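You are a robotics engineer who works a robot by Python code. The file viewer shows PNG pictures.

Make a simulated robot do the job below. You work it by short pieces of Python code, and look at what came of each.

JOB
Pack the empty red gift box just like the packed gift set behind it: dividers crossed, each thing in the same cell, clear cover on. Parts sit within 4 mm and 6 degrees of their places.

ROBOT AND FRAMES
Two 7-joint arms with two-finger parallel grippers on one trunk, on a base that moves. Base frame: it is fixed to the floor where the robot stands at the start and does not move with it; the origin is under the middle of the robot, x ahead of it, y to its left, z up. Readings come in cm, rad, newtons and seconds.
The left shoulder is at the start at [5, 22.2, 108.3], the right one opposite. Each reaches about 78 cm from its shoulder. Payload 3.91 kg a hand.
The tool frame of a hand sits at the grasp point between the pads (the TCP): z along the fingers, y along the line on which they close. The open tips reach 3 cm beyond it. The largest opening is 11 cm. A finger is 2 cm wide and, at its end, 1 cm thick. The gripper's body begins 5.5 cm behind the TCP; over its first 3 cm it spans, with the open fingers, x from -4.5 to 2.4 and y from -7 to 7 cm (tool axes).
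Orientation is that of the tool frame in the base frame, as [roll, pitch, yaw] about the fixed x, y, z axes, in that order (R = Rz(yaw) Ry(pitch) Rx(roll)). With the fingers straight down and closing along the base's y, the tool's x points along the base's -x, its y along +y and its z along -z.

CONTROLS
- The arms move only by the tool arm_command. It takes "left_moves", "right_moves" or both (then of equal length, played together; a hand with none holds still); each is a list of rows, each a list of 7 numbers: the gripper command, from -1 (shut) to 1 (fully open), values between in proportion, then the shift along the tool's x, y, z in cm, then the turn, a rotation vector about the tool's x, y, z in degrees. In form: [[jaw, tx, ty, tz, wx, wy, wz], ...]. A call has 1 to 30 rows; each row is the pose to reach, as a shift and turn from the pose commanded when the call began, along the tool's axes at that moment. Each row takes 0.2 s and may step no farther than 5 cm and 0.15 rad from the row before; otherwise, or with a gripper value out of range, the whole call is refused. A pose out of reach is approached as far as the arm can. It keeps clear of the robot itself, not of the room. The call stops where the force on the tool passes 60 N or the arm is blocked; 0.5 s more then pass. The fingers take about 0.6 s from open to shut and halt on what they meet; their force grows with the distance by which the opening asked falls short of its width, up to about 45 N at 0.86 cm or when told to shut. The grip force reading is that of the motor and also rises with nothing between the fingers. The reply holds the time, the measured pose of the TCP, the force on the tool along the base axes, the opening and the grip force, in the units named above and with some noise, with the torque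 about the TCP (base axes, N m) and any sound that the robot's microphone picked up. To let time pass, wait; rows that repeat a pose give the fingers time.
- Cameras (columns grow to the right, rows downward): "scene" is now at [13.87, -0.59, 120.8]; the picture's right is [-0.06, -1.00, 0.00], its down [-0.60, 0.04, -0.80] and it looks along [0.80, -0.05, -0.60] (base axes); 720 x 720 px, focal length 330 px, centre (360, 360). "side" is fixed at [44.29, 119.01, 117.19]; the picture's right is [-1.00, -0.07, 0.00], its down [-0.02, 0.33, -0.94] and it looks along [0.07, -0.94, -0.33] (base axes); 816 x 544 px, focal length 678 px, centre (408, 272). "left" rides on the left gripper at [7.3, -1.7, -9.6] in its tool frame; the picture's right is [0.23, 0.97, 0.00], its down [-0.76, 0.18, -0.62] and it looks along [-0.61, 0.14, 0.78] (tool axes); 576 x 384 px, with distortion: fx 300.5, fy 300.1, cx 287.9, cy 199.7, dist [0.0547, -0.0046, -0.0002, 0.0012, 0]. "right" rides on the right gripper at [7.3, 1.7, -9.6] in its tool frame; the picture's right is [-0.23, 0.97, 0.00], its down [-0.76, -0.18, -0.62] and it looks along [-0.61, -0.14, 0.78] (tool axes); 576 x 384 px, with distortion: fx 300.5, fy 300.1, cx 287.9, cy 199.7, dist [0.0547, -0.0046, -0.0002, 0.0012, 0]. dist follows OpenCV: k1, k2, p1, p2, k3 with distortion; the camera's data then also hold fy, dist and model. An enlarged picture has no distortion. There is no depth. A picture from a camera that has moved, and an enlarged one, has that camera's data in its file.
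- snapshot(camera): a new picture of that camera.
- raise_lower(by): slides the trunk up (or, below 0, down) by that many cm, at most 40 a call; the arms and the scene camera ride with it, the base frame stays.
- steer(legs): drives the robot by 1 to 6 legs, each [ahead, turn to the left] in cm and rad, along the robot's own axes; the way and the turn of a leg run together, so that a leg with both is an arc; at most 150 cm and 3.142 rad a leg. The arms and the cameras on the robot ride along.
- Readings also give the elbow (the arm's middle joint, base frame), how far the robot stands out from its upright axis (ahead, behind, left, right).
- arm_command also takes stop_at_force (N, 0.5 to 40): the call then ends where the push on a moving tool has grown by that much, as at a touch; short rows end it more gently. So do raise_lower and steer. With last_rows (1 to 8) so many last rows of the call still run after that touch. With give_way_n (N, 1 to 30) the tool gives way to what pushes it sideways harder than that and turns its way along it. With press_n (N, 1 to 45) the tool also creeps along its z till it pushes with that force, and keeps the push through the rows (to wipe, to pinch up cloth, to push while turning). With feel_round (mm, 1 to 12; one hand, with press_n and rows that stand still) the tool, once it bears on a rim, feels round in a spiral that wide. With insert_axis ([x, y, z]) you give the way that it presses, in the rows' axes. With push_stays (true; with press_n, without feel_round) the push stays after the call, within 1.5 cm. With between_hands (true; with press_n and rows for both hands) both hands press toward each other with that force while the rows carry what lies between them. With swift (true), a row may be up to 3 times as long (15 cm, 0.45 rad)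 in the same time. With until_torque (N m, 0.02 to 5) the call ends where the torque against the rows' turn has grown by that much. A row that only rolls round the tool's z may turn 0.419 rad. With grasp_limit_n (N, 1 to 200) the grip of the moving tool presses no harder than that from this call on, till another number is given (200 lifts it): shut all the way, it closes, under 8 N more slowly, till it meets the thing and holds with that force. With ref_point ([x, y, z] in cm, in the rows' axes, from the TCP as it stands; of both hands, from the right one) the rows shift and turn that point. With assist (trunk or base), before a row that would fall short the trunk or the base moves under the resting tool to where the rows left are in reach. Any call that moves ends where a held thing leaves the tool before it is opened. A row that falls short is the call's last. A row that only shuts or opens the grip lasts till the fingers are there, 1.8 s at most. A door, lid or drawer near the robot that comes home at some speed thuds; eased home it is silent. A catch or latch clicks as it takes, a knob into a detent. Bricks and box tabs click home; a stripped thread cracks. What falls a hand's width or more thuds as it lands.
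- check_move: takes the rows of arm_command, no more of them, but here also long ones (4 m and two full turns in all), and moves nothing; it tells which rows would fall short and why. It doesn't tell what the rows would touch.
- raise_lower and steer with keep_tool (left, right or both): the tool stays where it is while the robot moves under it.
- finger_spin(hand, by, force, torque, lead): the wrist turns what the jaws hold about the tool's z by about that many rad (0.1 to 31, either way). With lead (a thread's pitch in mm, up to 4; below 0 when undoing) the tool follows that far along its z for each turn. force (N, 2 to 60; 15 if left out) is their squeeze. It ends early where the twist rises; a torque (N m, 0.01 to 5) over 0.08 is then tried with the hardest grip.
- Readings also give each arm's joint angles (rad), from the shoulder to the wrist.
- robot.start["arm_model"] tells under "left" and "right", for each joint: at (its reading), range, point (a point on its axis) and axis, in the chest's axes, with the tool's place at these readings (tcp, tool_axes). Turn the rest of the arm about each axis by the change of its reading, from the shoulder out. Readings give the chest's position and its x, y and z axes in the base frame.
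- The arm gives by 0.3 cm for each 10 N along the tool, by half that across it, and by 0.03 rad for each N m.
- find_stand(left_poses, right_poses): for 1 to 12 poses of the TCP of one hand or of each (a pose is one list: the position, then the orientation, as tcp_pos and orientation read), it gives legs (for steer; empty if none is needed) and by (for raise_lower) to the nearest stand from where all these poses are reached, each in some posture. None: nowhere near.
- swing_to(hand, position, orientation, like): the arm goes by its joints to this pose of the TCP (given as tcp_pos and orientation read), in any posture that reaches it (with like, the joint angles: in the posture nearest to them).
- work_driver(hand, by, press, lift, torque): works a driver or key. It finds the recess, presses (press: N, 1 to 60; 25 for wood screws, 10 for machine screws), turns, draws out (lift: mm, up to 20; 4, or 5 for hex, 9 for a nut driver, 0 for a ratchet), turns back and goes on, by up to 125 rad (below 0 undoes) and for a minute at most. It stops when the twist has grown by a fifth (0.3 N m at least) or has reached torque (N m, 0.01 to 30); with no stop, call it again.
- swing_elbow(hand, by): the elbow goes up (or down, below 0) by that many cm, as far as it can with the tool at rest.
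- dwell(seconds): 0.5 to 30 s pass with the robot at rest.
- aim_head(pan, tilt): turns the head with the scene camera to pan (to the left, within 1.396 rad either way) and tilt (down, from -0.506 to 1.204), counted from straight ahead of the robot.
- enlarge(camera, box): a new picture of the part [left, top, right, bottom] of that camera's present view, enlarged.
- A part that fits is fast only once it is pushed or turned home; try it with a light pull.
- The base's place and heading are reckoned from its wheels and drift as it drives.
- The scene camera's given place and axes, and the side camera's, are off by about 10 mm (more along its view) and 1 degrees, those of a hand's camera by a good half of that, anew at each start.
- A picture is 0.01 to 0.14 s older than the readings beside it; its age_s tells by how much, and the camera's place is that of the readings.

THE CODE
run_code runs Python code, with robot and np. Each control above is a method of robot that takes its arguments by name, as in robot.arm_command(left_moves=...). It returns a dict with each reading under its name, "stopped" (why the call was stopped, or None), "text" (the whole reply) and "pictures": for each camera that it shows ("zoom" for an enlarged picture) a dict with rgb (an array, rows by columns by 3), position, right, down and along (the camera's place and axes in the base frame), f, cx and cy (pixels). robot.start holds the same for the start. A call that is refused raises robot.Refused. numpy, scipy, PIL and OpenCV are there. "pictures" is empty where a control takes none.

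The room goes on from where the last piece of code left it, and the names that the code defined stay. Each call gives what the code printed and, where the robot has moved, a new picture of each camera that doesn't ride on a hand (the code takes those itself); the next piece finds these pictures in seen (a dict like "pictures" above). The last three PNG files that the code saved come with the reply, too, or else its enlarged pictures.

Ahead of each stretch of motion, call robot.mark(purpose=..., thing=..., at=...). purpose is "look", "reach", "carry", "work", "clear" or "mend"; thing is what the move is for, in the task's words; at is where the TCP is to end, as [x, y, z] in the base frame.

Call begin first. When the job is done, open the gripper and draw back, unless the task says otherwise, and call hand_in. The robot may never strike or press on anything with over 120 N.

Request:
begin()

```text
The code runs in /workdir/runs/start0.
t: 0.0
left_tcp_pos: [35.16, 19.98, 107.33]
left_orientation: [-3.14, 0.001, -3.139]
left_contact_force: [0.3, -0.8, -0.9]
left_ft_torque: [0.02, -0.04, 0.01]
left_opening: 10.98
left_grip_force: 0.0
left_joint angles: [2.03, 0.909, -1.473, 1.995, 2.033, -1.857, 1.169]
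left_elbow: [22.63, 44.47, 117.37]
right_tcp_pos: [33.67, -5.88, 104.84]
right_orientation: [3.141, 0.001, 3.14]
right_contact_force: [-0.5, 0.0, 0.2]
right_ft_torque: [-0.04, 0.0, 0.01]
right_opening: 10.99
right_grip_force: 0.0
right_joint angles: [1.792, 0.445, -1.267, 1.939, -1.229, 1.859, -1.566]
right_elbow: [31.8, -33.35, 114.88]
trunk travel left (down, up): [-32.5, 15.7]
robot x, y, heading: [0.04, -0.29, 0.004]
stands out: [39.6, 29.3, 50.7, 39.6]
chest position: [0.09, 0.09, 108.28]
chest axes: [[1.0, 0.0, 0.0], [0.0, 1.0, 0.0], [0.0, 0.0, 1.0]]
head pan, tilt: [-0.059, 0.648]
at 0 s; pictures: scene, side
```

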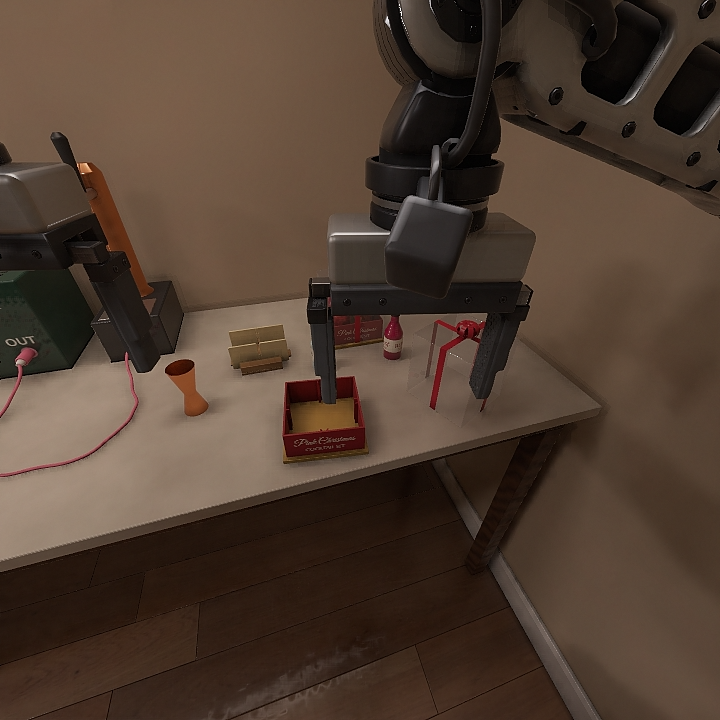

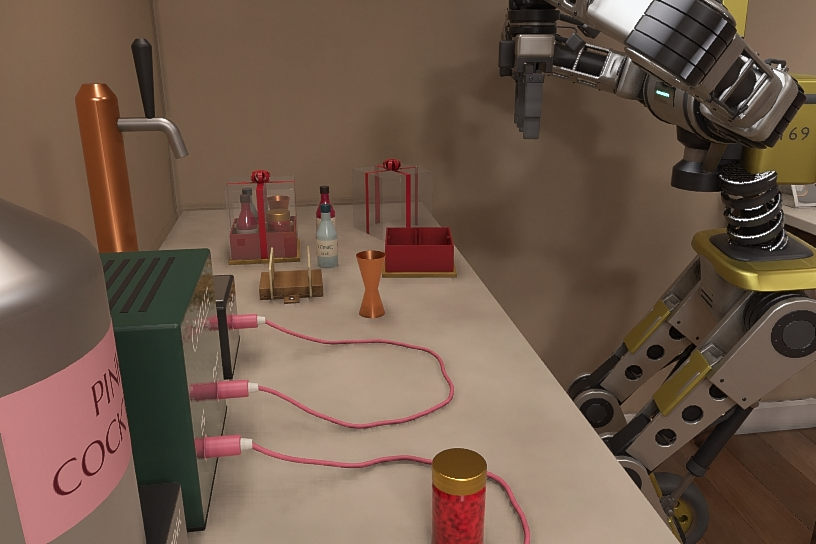

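```python
import cv2, os
from PIL import Image
print(robot.start.keys())
print(robot.start['arm_model'])
for k,v in robot.start['pictures'].items():
    print(k,{a:b for a,b in v.items() if a!='rgb'})
def save(p,name):
    Image.fromarray(p['rgb']).save(name)
z1=robot.enlarge(camera='side',box=[210,140,470,330])
print(z1['text'])
print({a:b for a,b in z1['pictures']['zoom'].items() if a!='rgb'})
z2=robot.enlarge(camera='scene',box=[210,280,410,480])
z3=robot.enlarge(camera='side',box=[215,160,345,280])
```

```text
dict_keys(['stopped', 'text', 't', 'left_tcp_pos', 'left_orientation', 'left_contact_force', 'left_ft_torque', 'left_opening', 'left_grip_force', 'left_joint angles', 'left_elbow', 'right_tcp_pos', 'right_orientation', 'right_contact_force', 'right_ft_torque', 'right_opening', 'right_grip_force', 'right_joint angles', 'right_elbow', 'trunk travel left (down, up)', 'robot x, y, heading', 'stands out', 'chest position', 'chest axes', 'head pan, tilt', 'pictures', 'arm_model'])
{'left': {'at': [2.02999, 0.90879, -1.47376, 1.99491, 2.03296, -1.85773, 1.17024], 'range': [[-1.15192, 2.96706], [-0.40143, 2.56563], [-2.56563, 2.56563], [0.03491, 2.51327], [-2.86234, 2.86234], [-2.00713, 2.00713], [-3.00197, 3.00197]], 'point': [[5.0, 15.78, 0.0], [5.0, 22.22, 0.0], [9.92, 29.27, 2.43], [22.72, 44.47, 8.98], [27.73, 37.28, 12.45], [35.08, 20.0, 18.01], [35.09, 19.99, 12.51]], 'axis': [[0.0, -1.0, 0.0], [-0.4431, 0.0, 0.8964], [-0.5511, -0.7887, -0.2724], [0.5095, -0.0595, -0.8584], [-0.3755, 0.8822, -0.2841], [-0.9202, -0.3915, 0.0004], [-0.0001, 0.0012, 1.0]], 'slides': [False, False, False, False, False, False, False], 'tcp': [35.09, 19.98, -0.99], 'tool_axes': [[-1.0, -0.0017, -0.0001], [-0.0017, 1.0, -0.0012], [0.0001, -0.0012, -1.0]]}, 'right': {'at': [1.79193, 0.44558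, -1.26676, 1.93924, -1.22801, 1.85947, -1.56539], 'range': [[-1.15192, 2.96706], [-0.40143, 2.56563], [-2.56563, 2.56563], [0.03491, 2.51327], [-2.86234, 2.86234], [-2.00713, 2.00713], [-3.00197, 3.00197]], 'point': [[5.0, -15.78, 0.0], [5.0, -22.22, 0.0], [12.86, -26.07, 1.77], [31.87, -33.33, 6.65], [33.72, -24.68, 9.93], [33.64, -5.91, 15.52], [33.64, -5.9, 10.02]], 'axis': [[0.0, -1.0, 0.0], [0.2193, 0.0, -0.9757], [0.8804, -0.4309, 0.1979], [-0.3351, -0.2701, 0.9026], [-0.0041, 0.9584, 0.2853], [-1.0, -0.0042, -0.0001], [0.0001, 0.0006, -1.0]], 'slides': [False, False, False, False, False, False, False], 'tcp': [33.64, -5.9, -3.48], 'tool_axes': [[-1.0, 0.0012, -0.0001], [0.0012, 1.0, 0.0006], [0.0001, 0.0006, -1.0]]}}
scene {'position': array([ 13.87,  -0.59, 120.8 ]), 'right': array([-0.0597, -0.9982,  0.    ]), 'down': array([-0.6023,  0.036 , -0.7974]), 'along': array([ 0.796 , -0.0476, -0.6034]), 'f': 329.6, 'cx': 360.0, 'cy': 360.0, 'age_s': 0.023}
right {'position': array([ 26.44,  -4.3 , 114.39]), 'right': array([0.2285, 0.9736, 0.    ]), 'down': array([ 0.7608, -0.1786,  0.6239]), 'along': array([ 0.6074, -0.1425, -0.7815]), 'f': 300.5, 'cx': 287.9, 'cy': 199.7, 'fy': 300.1, 'dist': array([ 0.0547, -0.0046, -0.0002,  0.0012,  0.    ]), 'model': 'radial', 'age_s': 0.044}
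left {'position': array([ 27.86,  18.16, 116.95]), 'right': array([-2.277e-01,  9.738e-01, -5.000e-04]), 'down': array([0.761 , 0.1783, 0.6238]), 'along': array([ 0.6074,  0.1416, -0.7816]), 'f': 300.5, 'cx': 287.9, 'cy': 199.7, 'fy': 300.1, 'dist': array([ 0.0547, -0.0046, -0.0002,  0.0012,  0.    ]), 'model': 'radial', 'age_s': 0.023}
side {'position': array([ 44.29, 119.01, 117.19]), 'right': array([-0.9973, -0.0731,  0.    ]), 'down': array([-0.0243,  0.3311, -0.9433]), 'along': array([ 0.0689, -0.9408, -0.332 ]), 'f': 678.2, 'cx': 408.0, 'cy': 272.0, 'age_s': 0.066}
2.86 times; it has an f, cx and cy of its own
{'position': array([ 44.29, 119.01, 117.19]), 'right': array([-0.9973, -0.0731,  0.    ]), 'down': array([-0.0243,  0.3311, -0.9433]), 'along': array([ 0.0689, -0.9408, -0.332 ]), 'f': 1941.8, 'cx': 602.7, 'cy': 377.9, 'age_s': 0.066}
at 0 s; pictures: 002_zoom.png, 003_zoom.png, 004_zoom.png
```

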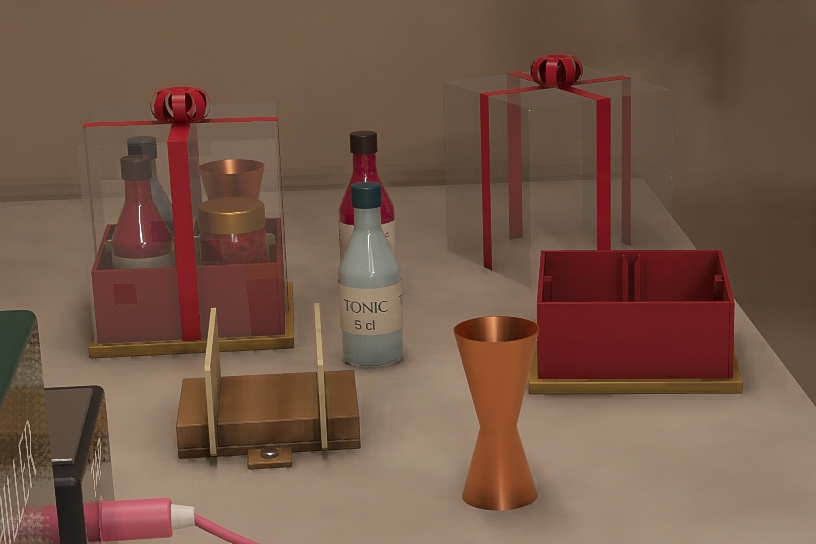

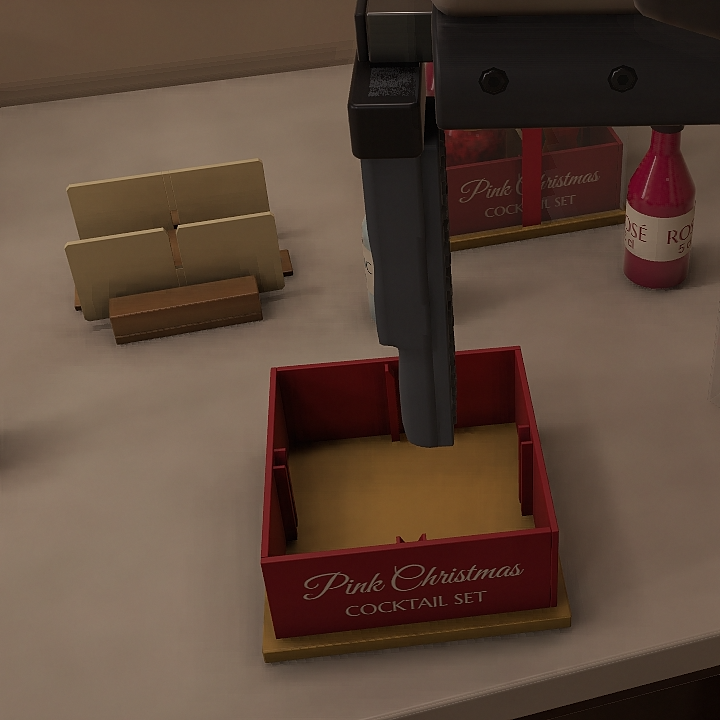

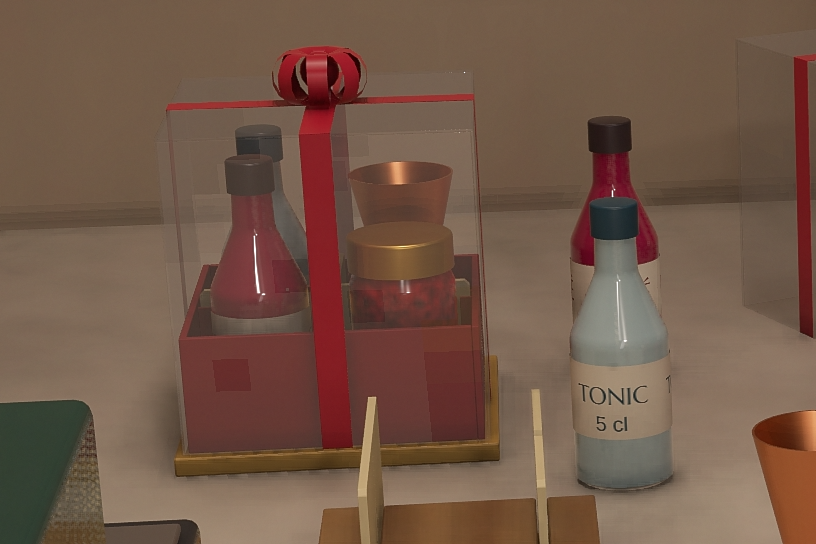

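```python
pl=robot.snapshot(camera='left')['pictures']['left']; save(pl,'l0.png')
pr=robot.snapshot(camera='right')['pictures']['right']; save(pr,'r0.png')
z=robot.enlarge(camera='side',box=[380,420,560,544]); save(z['pictures']['zoom'],'z0.png')
```

```text
at 0 s; pictures: l0.png, r0.png, z0.png
```

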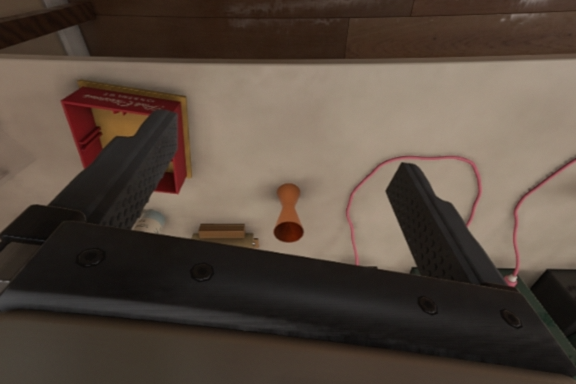

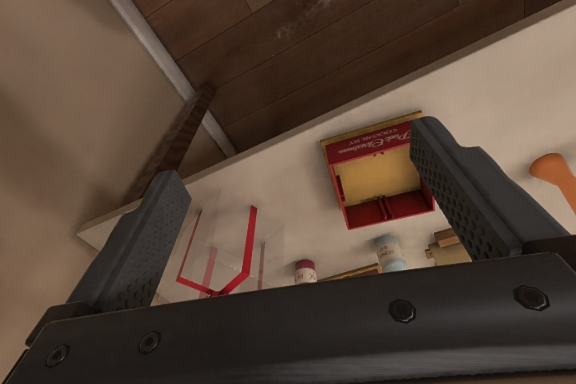

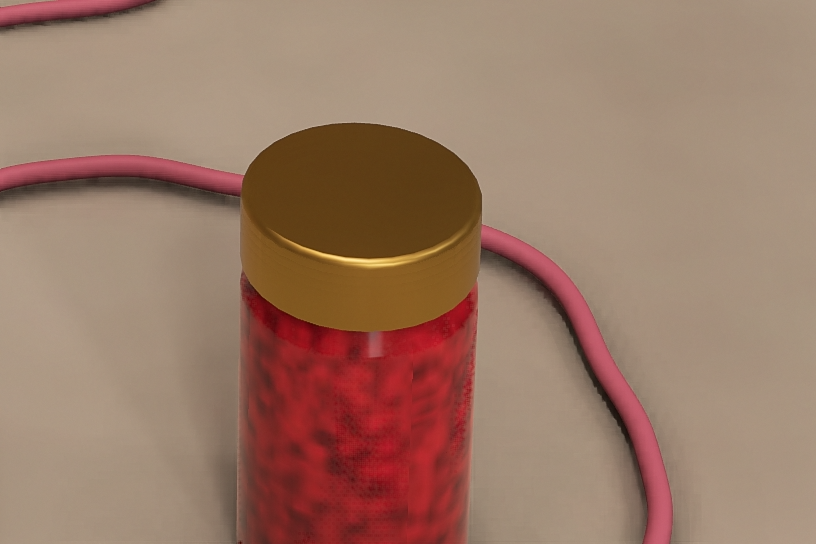

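```python
from scipy.spatial.transform import Rotation as Rot
from scipy.optimize import least_squares
np.set_printoptions(precision=3,suppress=True,linewidth=160)
def Rcam(p): 
    M=np.array([p['right'],p['down'],p['along']]).T
    U,S,Vt=np.linalg.svd(M); return U@Vt
def Kd(p):
    K=np.array([[p['f'],0,p['cx']],[0,p.get('fy',p['f']),p['cy']],[0,0,1.]])
    return K,np.array(p.get('dist',np.zeros(5)),float)
def ray(p,u,v):
    K,d=Kd(p)
    n=cv2.undistortPoints(np.array([[[u,v]]],float),K,d)[0,0]
    r=Rcam(p)@np.array([n[0],n[1],1.]); return np.array(p['position'],float),r/np.linalg.norm(r)
def onz(p,u,v,z):
    o,r=ray(p,u,v); return o+r*(z-o[2])/r[2]
def proj(p,X):
    X=np.atleast_2d(np.array(X,float)); K,d=Kd(p)
    Xc=(X-p['position'])@Rcam(p)
    return cv2.projectPoints(Xc,np.zeros(3),np.zeros(3),K,d)[0][:,0]
def tri(*obs):
    A=np.zeros((3,3));b=np.zeros(3);rs=[]
    for p,u,v in obs:
        o,r=ray(p,u,v);M=np.eye(3)-np.outer(r,r);A+=M;b+=M@o;rs.append((o,M))
    X=np.linalg.solve(A,b)
    return X,np.array([np.linalg.norm(M@(X-o)) for o,M in rs])
Z1=z1['pictures']['zoom'];Z2=z2['pictures']['zoom'];Z3=z3['pictures']['zoom']
S0=robot.start['pictures']['scene'];D0=robot.start['pictures']['side']
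for n,a,b in [('FL',(261,558),(734,303)),('BL',(270,368),(538,303)),('BR',(521,346),(540,251)),('FR',(558,530),(723,251)),('baseFL',(264,662),(742,392))]:
    print(n,tri((Z2,*a),(Z1,*b)))
print('rose cap',tri((Z2,657,272),(Z1,366,290)))
print('jig top',tri((S0,180,368),(Z1,497,329),(pl,288.5,232)))
print('jig bot',tri((S0,196,407),(Z1,500,497),(pl,288.5,192)))
print('bow',tri((S0,468,327),(Z1,556,68)))
a=robot.enlarge(camera='scene',box=[390,290,520,420])
b=robot.enlarge(camera='scene',box=[220,310,300,390])
c=robot.enlarge(camera='right',box=[290,100,450,240])
Z4=a['pictures']['zoom'];Z5=b['pictures']['zoom'];Z6=c['pictures']['zoom']
```

```text
FL (array([45.026,  8.697, 83.567]), array([0.594, 0.594]))
BL (array([56.501,  9.674, 83.643]), array([0.557, 0.557]))
BR (array([57.599, -2.224, 83.492]), array([0.549, 0.549]))
FR (array([45.837, -3.154, 83.464]), array([0.608, 0.608]))
baseFL (array([44.332,  9.243, 78.052]), array([0.451, 0.451]))
rose cap (array([ 70.876, -11.042,  77.871]), array([0.491, 0.491]))
jig top (array([56.742, 25.457, 87.188]), array([0.759, 0.528, 0.509]))
jig bot (array([56.806, 25.595, 78.046]), array([0.946, 0.615, 0.667]))
bow (array([ 58.254, -20.732,  92.23 ]), array([0.682, 0.682]))
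at 0 s; pictures: 008_zoom.png, 009_zoom.png, 010_zoom.png
```

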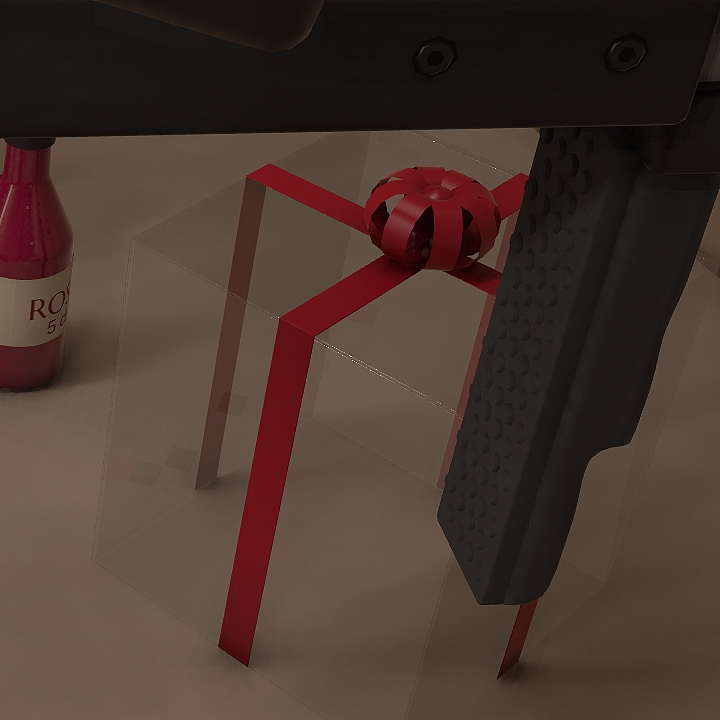

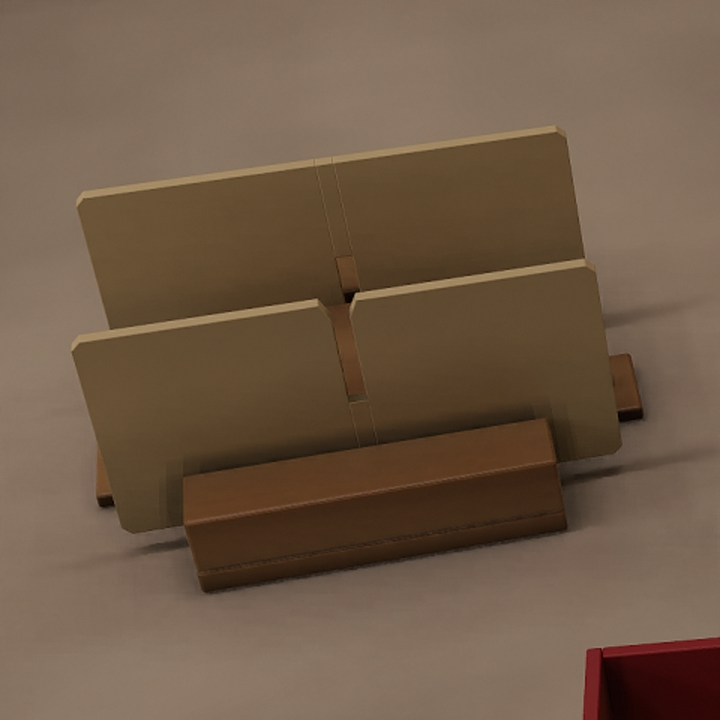

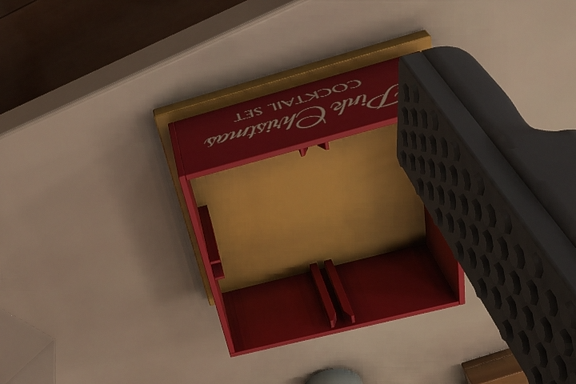

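```python
for n,uv in [('table FR',(600,404)),('table F left',(0,562)),('table back',(250,304)),('right edge',(520,342))]:
    print(n,onz(S0,*uv,78))
for n,uv in [('wall foot',(600,720)),('wall foot2',(440,480)),('leg',(478,572))]:
    print(n,onz(S0,*uv,0))
print('divA L',tri((Z5,78,335),(Z1,323,361)))
print('divA R',tri((Z5,585,260),(Z1,317,304)))
print('divB L',tri((Z5,85,192),(Z1,208,364)))
print('divB R',tri((Z5,557,127),(Z1,214,309)))
for uv in [(78,335),(585,260),(85,192),(557,127)]: print(onz(Z5,*uv,83.3))
print('tonic base',onz(Z1,373,354,78), 'rose base',onz(Z2,656,268,78))
print('tonic',tri((Z1,373,354),(pl,151,222),(pr,385,240)))
for uv in [(90,356),(294,347)]: print('model base',onz(Z1,*uv,78))
Z0=z['pictures']['zoom']
for h in (85,86,87,88): print('jar',h,onz(Z0,361,192,h), np.linalg.norm(onz(Z0,361,192,h)-Z0['position'])*241/Z0['f'])
print('cover ribbons',onz(Z4,234,657,78),onz(Z4,205,487,78),onz(Z4,505,672,78))
print('cover top',tri((Z4,298,328),(Z1,604,98)),tri((Z4,256,178),(Z1,485,94)))
```

```text
table FR [ 54.396 -46.996  78.   ]
table F left [33.154 41.137 78.   ]
table back [97.863 24.968 78.   ]
right edge [ 75.024 -41.424  78.   ]
wall foot [ 21.626 -60.821   0.   ]
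wall foot2 [ 89.863 -38.      0.   ]
leg [ 55.772 -41.907   0.   ]
divA L (array([66.891, 21.61 , 83.974]), array([0.691, 0.691]))
divA R (array([69.41 , 11.175, 83.871]), array([0.645, 0.645]))
divB L (array([72.748, 22.893, 84.039]), array([0.606, 0.606]))
divB R (array([75.201, 12.52 , 83.871]), array([0.653, 0.653]))
[69.099 22.258 83.3  ]
[71.457 11.445 83.3  ]
[75.105 23.615 83.3  ]
[77.445 12.845 83.3  ]
tonic base [67.189  4.491 78.   ] rose base [ 71.932 -11.168  78.   ]
tonic (array([67.66 ,  3.314, 77.901]), array([0.381, 0.618, 0.237]))
model base [84.843  6.179 78.   ]
model base [72.462  3.483 78.   ]
jar 85 [43.572 73.165 85.   ] 4.537659015165181
jar 86 [43.594 74.589 86.   ] 4.3966941498292
jar 87 [43.616 76.013 87.   ] 4.2557292844932215
jar 88 [43.639 77.437 88.   ] 4.114764419157241
cover ribbons [ 55.067 -16.092  78.   ] [ 63.573 -17.044  78.   ] [ 53.883 -24.653  78.   ]
cover top (array([ 54.387, -15.955,  90.901]), array([0.556, 0.556])) (array([ 62.852, -16.877,  90.82 ]), array([0.463, 0.463]))
at 0 s; pictures: none, as the robot has not moved
```

```python
def Rdown(yaw_deg):
    # fingers down; yaw 0 = camera on robot side, closing along base y
    return Rot.from_euler('z',yaw_deg,degrees=True).as_matrix()@np.diag([-1.,1,-1])
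def eul(R): return list(Rot.from_matrix(R).as_euler('xyz'))
def pose(p,yaw): return [float(x) for x in list(p)+eul(Rdown(yaw))]
# model jar size
for y in (0,1,2):
    o,r=ray(Z3,401,234); X=o+r*(y-o[1])/r[1]; print(X, 107*((X-o)@Z3['along'])/Z3['f'])
for h in (85,86,87):
    X=onz(Z0,361,192,h); print(h,X,241*((X-Z0['position'])@Z0['along'])/Z0['f'])
L=[pose((68.2,16.4,85),-77),pose((74,17.7,85),-77),pose((74,17.7,93),-77),pose((51.2,3.2,85),-85),pose((51.2,3.2,85),5),pose((43.6,75,86),45),pose((43.6,75,95),45),pose((56.8,25.5,88),0)]
Rr=[pose((71.5,-11.1,90),0),pose((67.5,3.8,90),20),pose((58.3,-20.7,94),40),pose((51.2,3.2,108),5),pose((54,6,90),5)]
print(robot.find_stand(left_poses=L,right_poses=Rr))
```

```text
[76.846  0.    86.324] 4.3312049565058945
[76.572  1.    86.583] 4.2948113344866865
[76.299  2.    86.842] 4.258417712467479
85 [43.572 73.165 85.   ] 4.355129899135408
86 [43.594 74.589 86.   ] 4.2198354008708705
87 [43.616 76.013 87.   ] 4.084540902606335
{'stopped': None, 'text': 'legs: [[22.5, 0.0]]\nby: 0.0', 'legs': [[22.5, 0.0]], 'by': 0.0, 'pictures': {}}
at 0 s; pictures: scene, side
```

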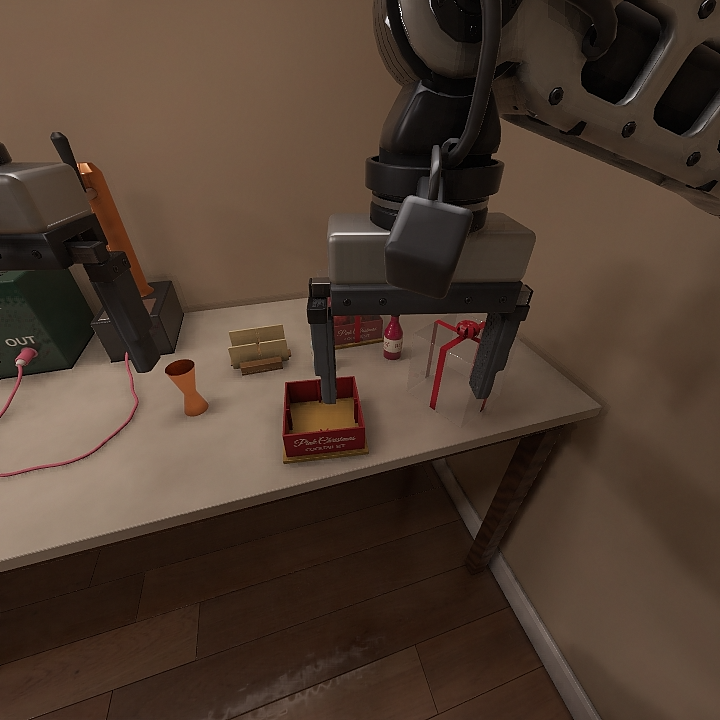

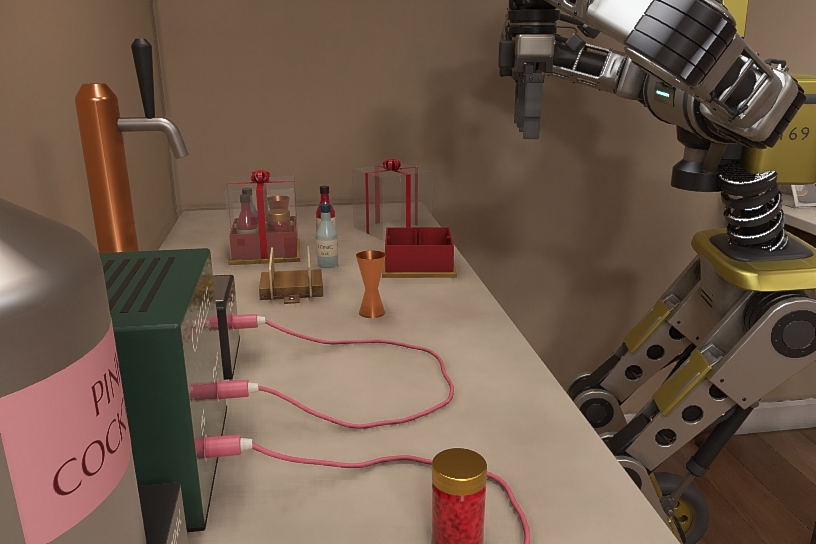

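```python
print('tap',tri((S0,88,168),(D0,97,88)),tri((S0,57,134),(D0,141,40)))
robot.mark(purpose='reach',thing='dividers',at=[55.0,24.5,107.3])
st=robot.steer(legs=[[22,0.1]])
print(st['text'])
pl1=robot.snapshot(camera='left')['pictures']['left']; save(pl1,'l1.png')
pr1=robot.snapshot(camera='right')['pictures']['right']; save(pr1,'r1.png')
```

```text
tap (array([ 84.436,  44.012, 112.033]), array([0.569, 0.569])) (array([ 79.124,  43.067, 117.188]), array([0.688, 0.688]))
t: 1.8
left_tcp_pos: [54.17, 24.79, 107.4]
left_orientation: [-3.138, 0.001, -3.034]
left_contact_force: [-0.3, -0.3, 0.6]
left_ft_torque: [0.0, -0.01, 0.02]
left_opening: 10.98
left_grip_force: 0.0
left_joint angles: [2.03, 0.909, -1.473, 1.995, 2.033, -1.857, 1.169]
left_elbow: [39.32, 47.93, 117.49]
right_tcp_pos: [55.41, -1.1, 104.82]
right_orientation: [3.141, -0.002, -3.036]
right_contact_force: [0.1, 0.8, -0.5]
right_ft_torque: [-0.02, 0.0, 0.0]
right_opening: 10.99
right_grip_force: 0.1
right_joint angles: [1.792, 0.445, -1.267, 1.939, -1.227, 1.859, -1.566]
right_elbow: [56.7, -28.72, 115.13]
trunk travel left (down, up): [-32.5, 15.7]
robot x, y, heading: [21.37, 0.75, 0.106]
stands out: [39.6, 29.3, 50.7, 39.6]
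chest position: [21.34, 1.19, 108.3]
chest axes: [[0.9944, 0.1053, 0.0003], [-0.1053, 0.9944, 0.0001], [-0.0003, -0.0001, 1.0]]
head pan, tilt: [-0.059, 0.648]
at 2 s; pictures: scene, side, l1.png, r1.png
```

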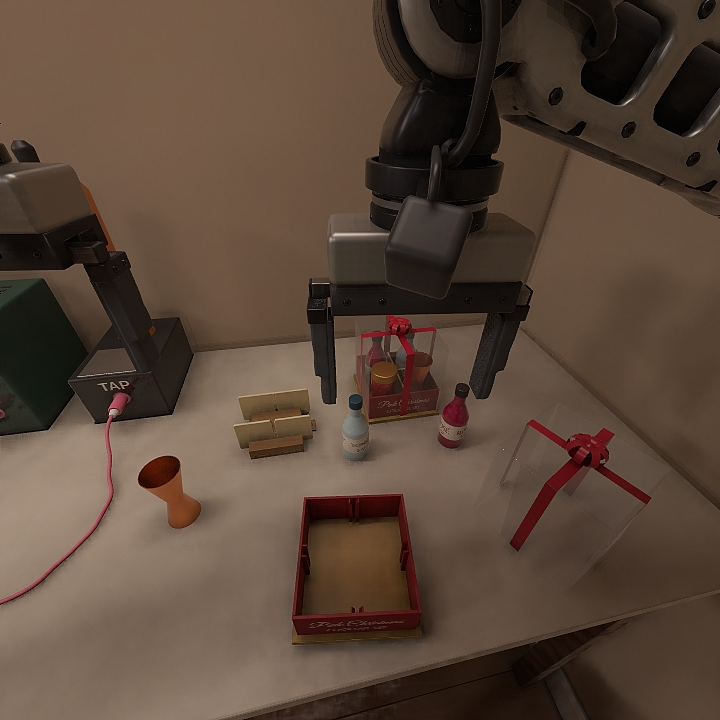

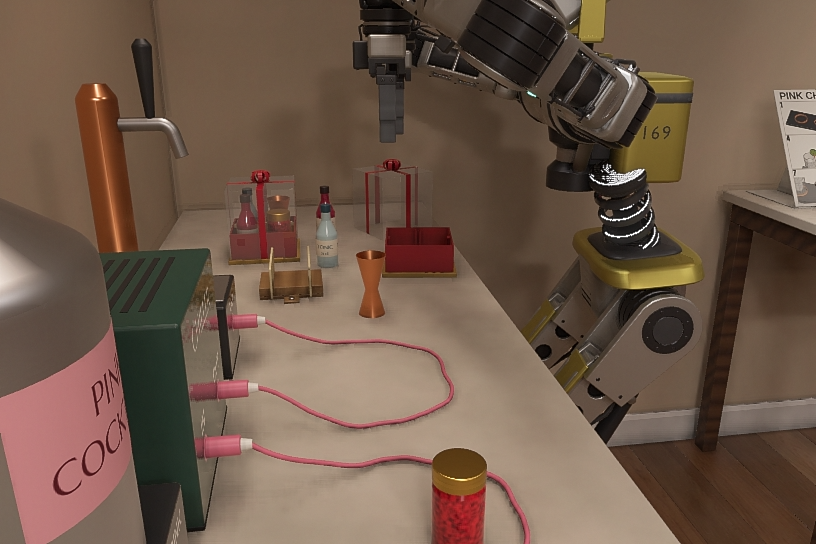

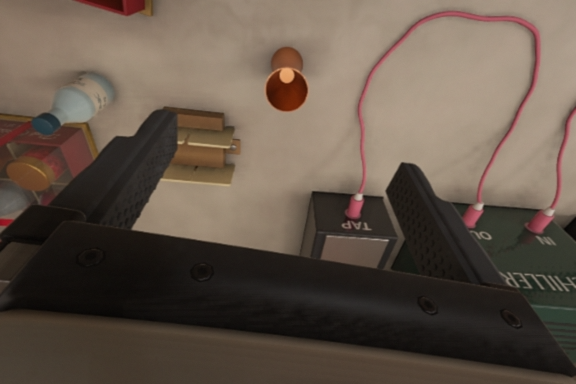

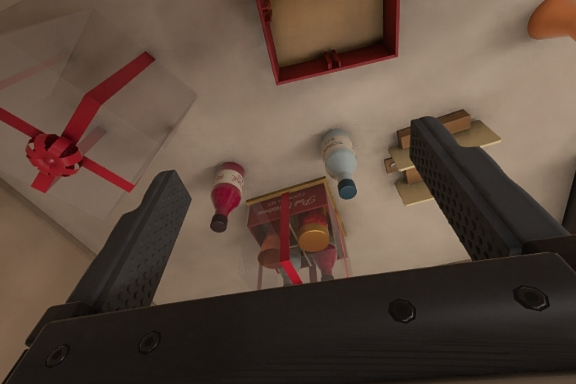

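```python
S1=seen['scene'];D1=seen['side']
def zoom(cam,box): return robot.enlarge(camera=cam,box=box)['pictures']['zoom']
def bright(p,name,g=0.7):
    im=(255*(p['rgb']/255.)**g).astype(np.uint8); Image.fromarray(im).save(name)
A1=zoom('scene',[340,308,460,428]); bright(A1,'a1.png')
A2=zoom('scene',[275,485,440,650]); bright(A2,'a2.png')
A3=zoom('scene',[220,365,340,485]); bright(A3,'a3.png')
print({a:b for a,b in S1.items() if a!='rgb'})
print({a:b for a,b in A1.items() if a!='rgb'})
print({a:b for a,b in D1.items() if a!='rgb'})
```

```text
{'position': array([ 35.25,   2.07, 120.81]), 'right': array([ 0.046, -0.999, -0.   ]), 'down': array([-0.603, -0.028, -0.798]), 'along': array([ 0.797,  0.036, -0.603]), 'f': 329.6, 'cx': 360.0, 'cy': 360.0, 'age_s': 0.018}
{'position': array([ 35.25,   2.07, 120.81]), 'right': array([ 0.046, -0.999, -0.   ]), 'down': array([-0.603, -0.028, -0.798]), 'along': array([ 0.797,  0.036, -0.603]), 'f': 1977.3, 'cx': 120.0, 'cy': 312.0, 'age_s': 0.018}
{'position': array([ 44.29, 119.01, 117.19]), 'right': array([-0.997, -0.073,  0.   ]), 'down': array([-0.024,  0.331, -0.943]), 'along': array([ 0.069, -0.941, -0.332]), 'f': 678.2, 'cx': 408.0, 'cy': 272.0, 'age_s': 0.094}
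at 2 s; pictures: a1.png, a2.png, a3.png
```

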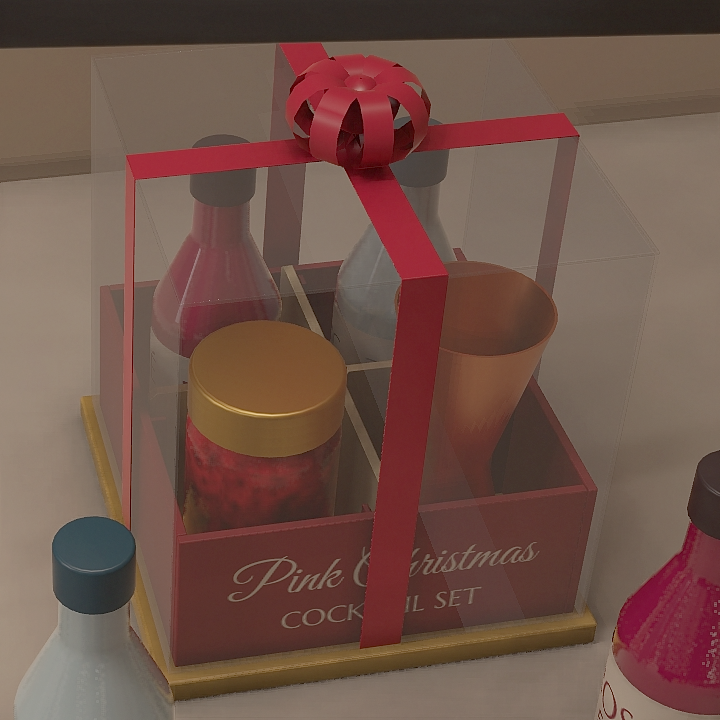

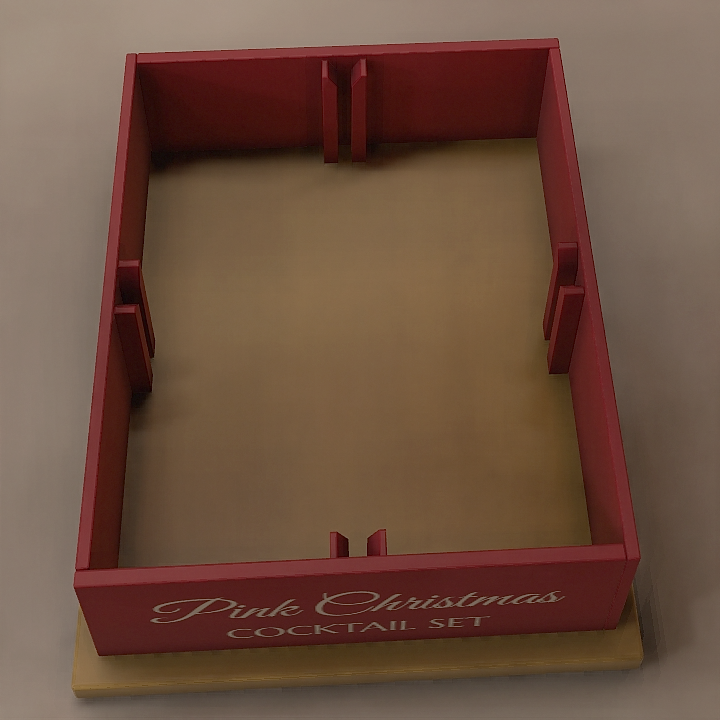

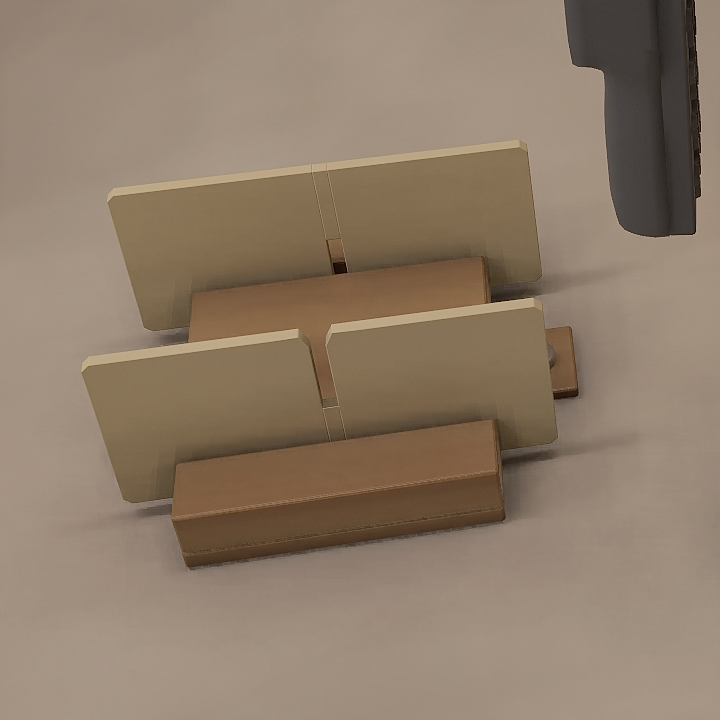

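```python
B1=zoom('right',[235,170,365,290]); bright(B1,'b1.png',0.6)
im=Image.fromarray((255*(A1['rgb'][300:480,270:450]/255.)**0.6).astype(np.uint8)).resize((900,900),Image.BICUBIC); im.save('b2.png')
B3=zoom('right',[245,0,415,100]); bright(B3,'b3.png',0.6)
```

```text
at 2 s; pictures: b1.png, b2.png, b3.png
```

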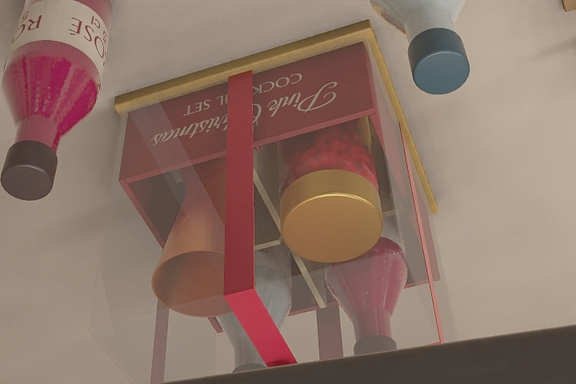

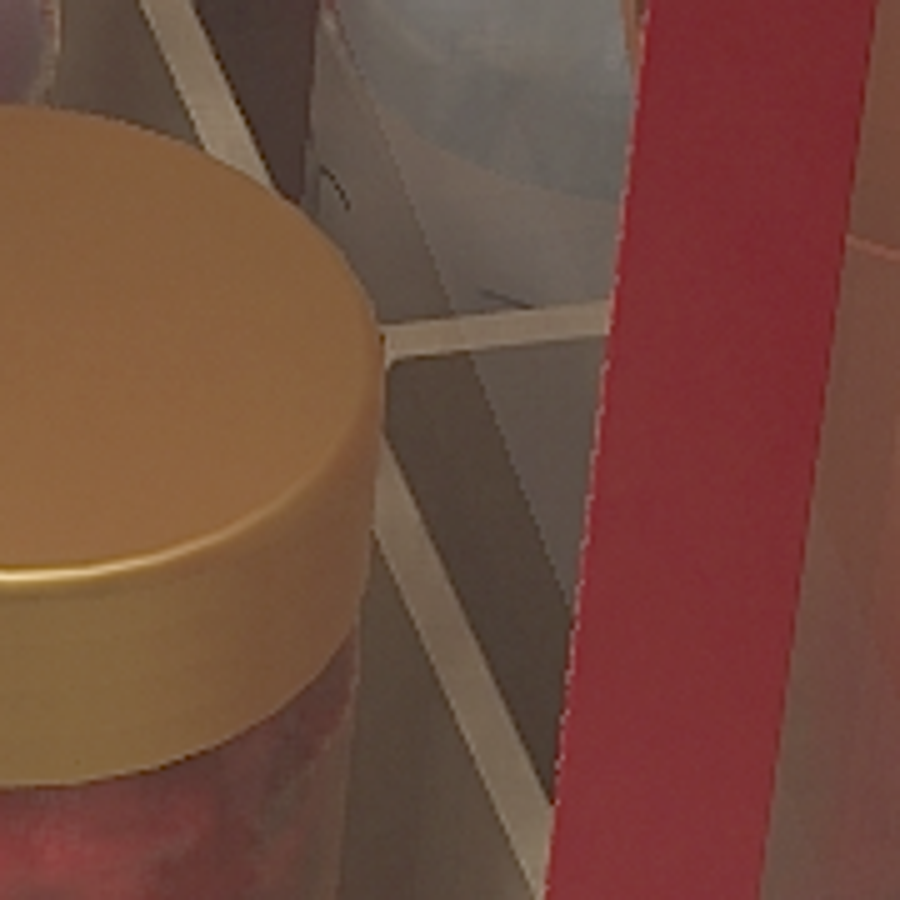

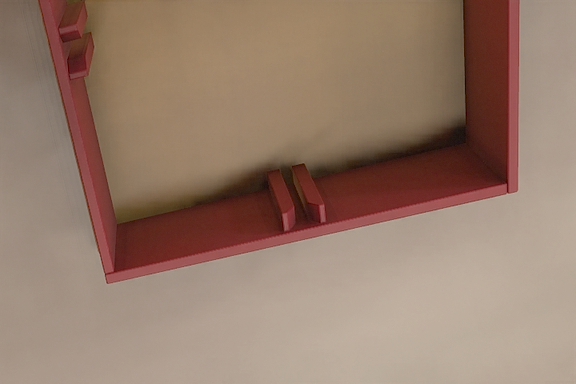

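```python
B2=zoom('right',[270,215,366,279])
u,v=proj(B2,onz(B1,283,241,83.3))[0]; print(u,v)
u=int(u);v=int(v)
a=B2['rgb'][max(v-50,0):v+70,u-60:u+60]
Image.fromarray((255*(a/255.)**0.55).astype(np.uint8)).resize((840,int(840*a.shape[0]/120)),Image.BICUBIC).save('b2.png')
C1=zoom('side',[350,205,486,296]); bright(C1,'c1.png')
C2=zoom('side',[235,225,371,316]); bright(C2,'c2.png')
```

```text
170.8394376426648 181.3046586428727
at 2 s; pictures: b2.png, c1.png, c2.png
```

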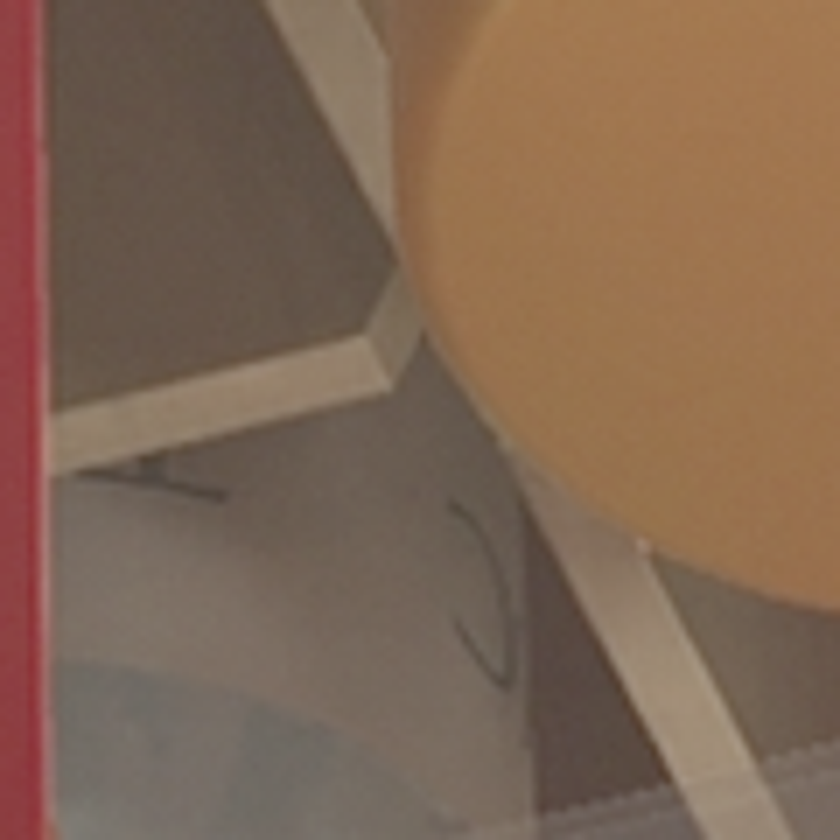

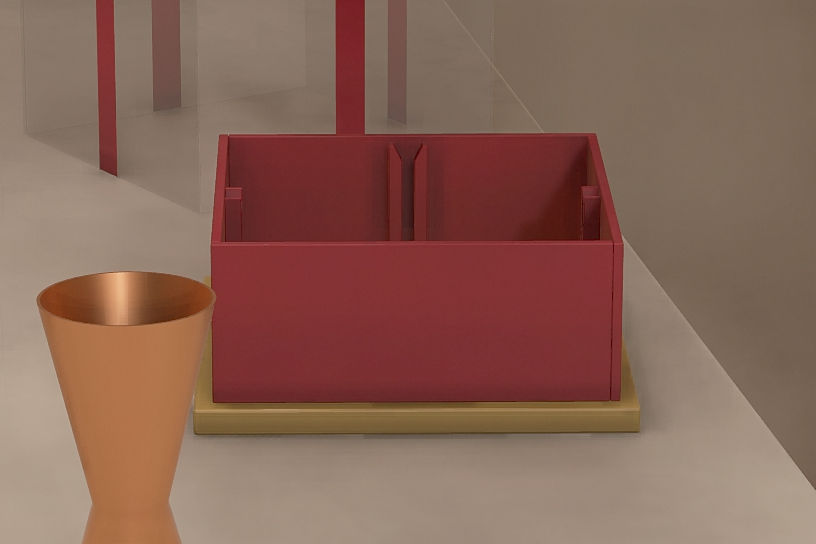

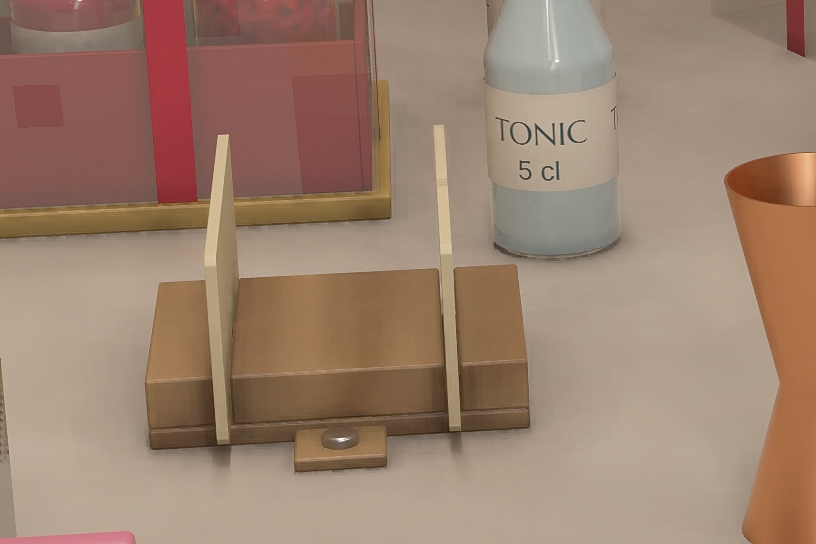

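```python
F1=zoom('left',[115,90,211,154]); F2=zoom('left',[365,150,461,214])
F3=zoom('right',[115,158,211,222]); F4=zoom('right',[385,103,481,167])
def g(p,gm=0.5): return (255*(p['rgb']/255.)**gm).astype(np.uint8)
Image.fromarray(np.vstack([np.hstack([g(F1),g(F2)]),np.hstack([g(F3),g(F4)])])).save('f.png')
F5=zoom('scene',[280,310,400,430]); F6=zoom('scene',[430,300,550,420])
Image.fromarray(np.hstack([g(F5),g(F6)])).save('f2.png')
F7=zoom('side',[330,60,466,151]); bright(F7,'f3.png')
```

```text
at 2 s; pictures: f.png, f2.png, f3.png
```

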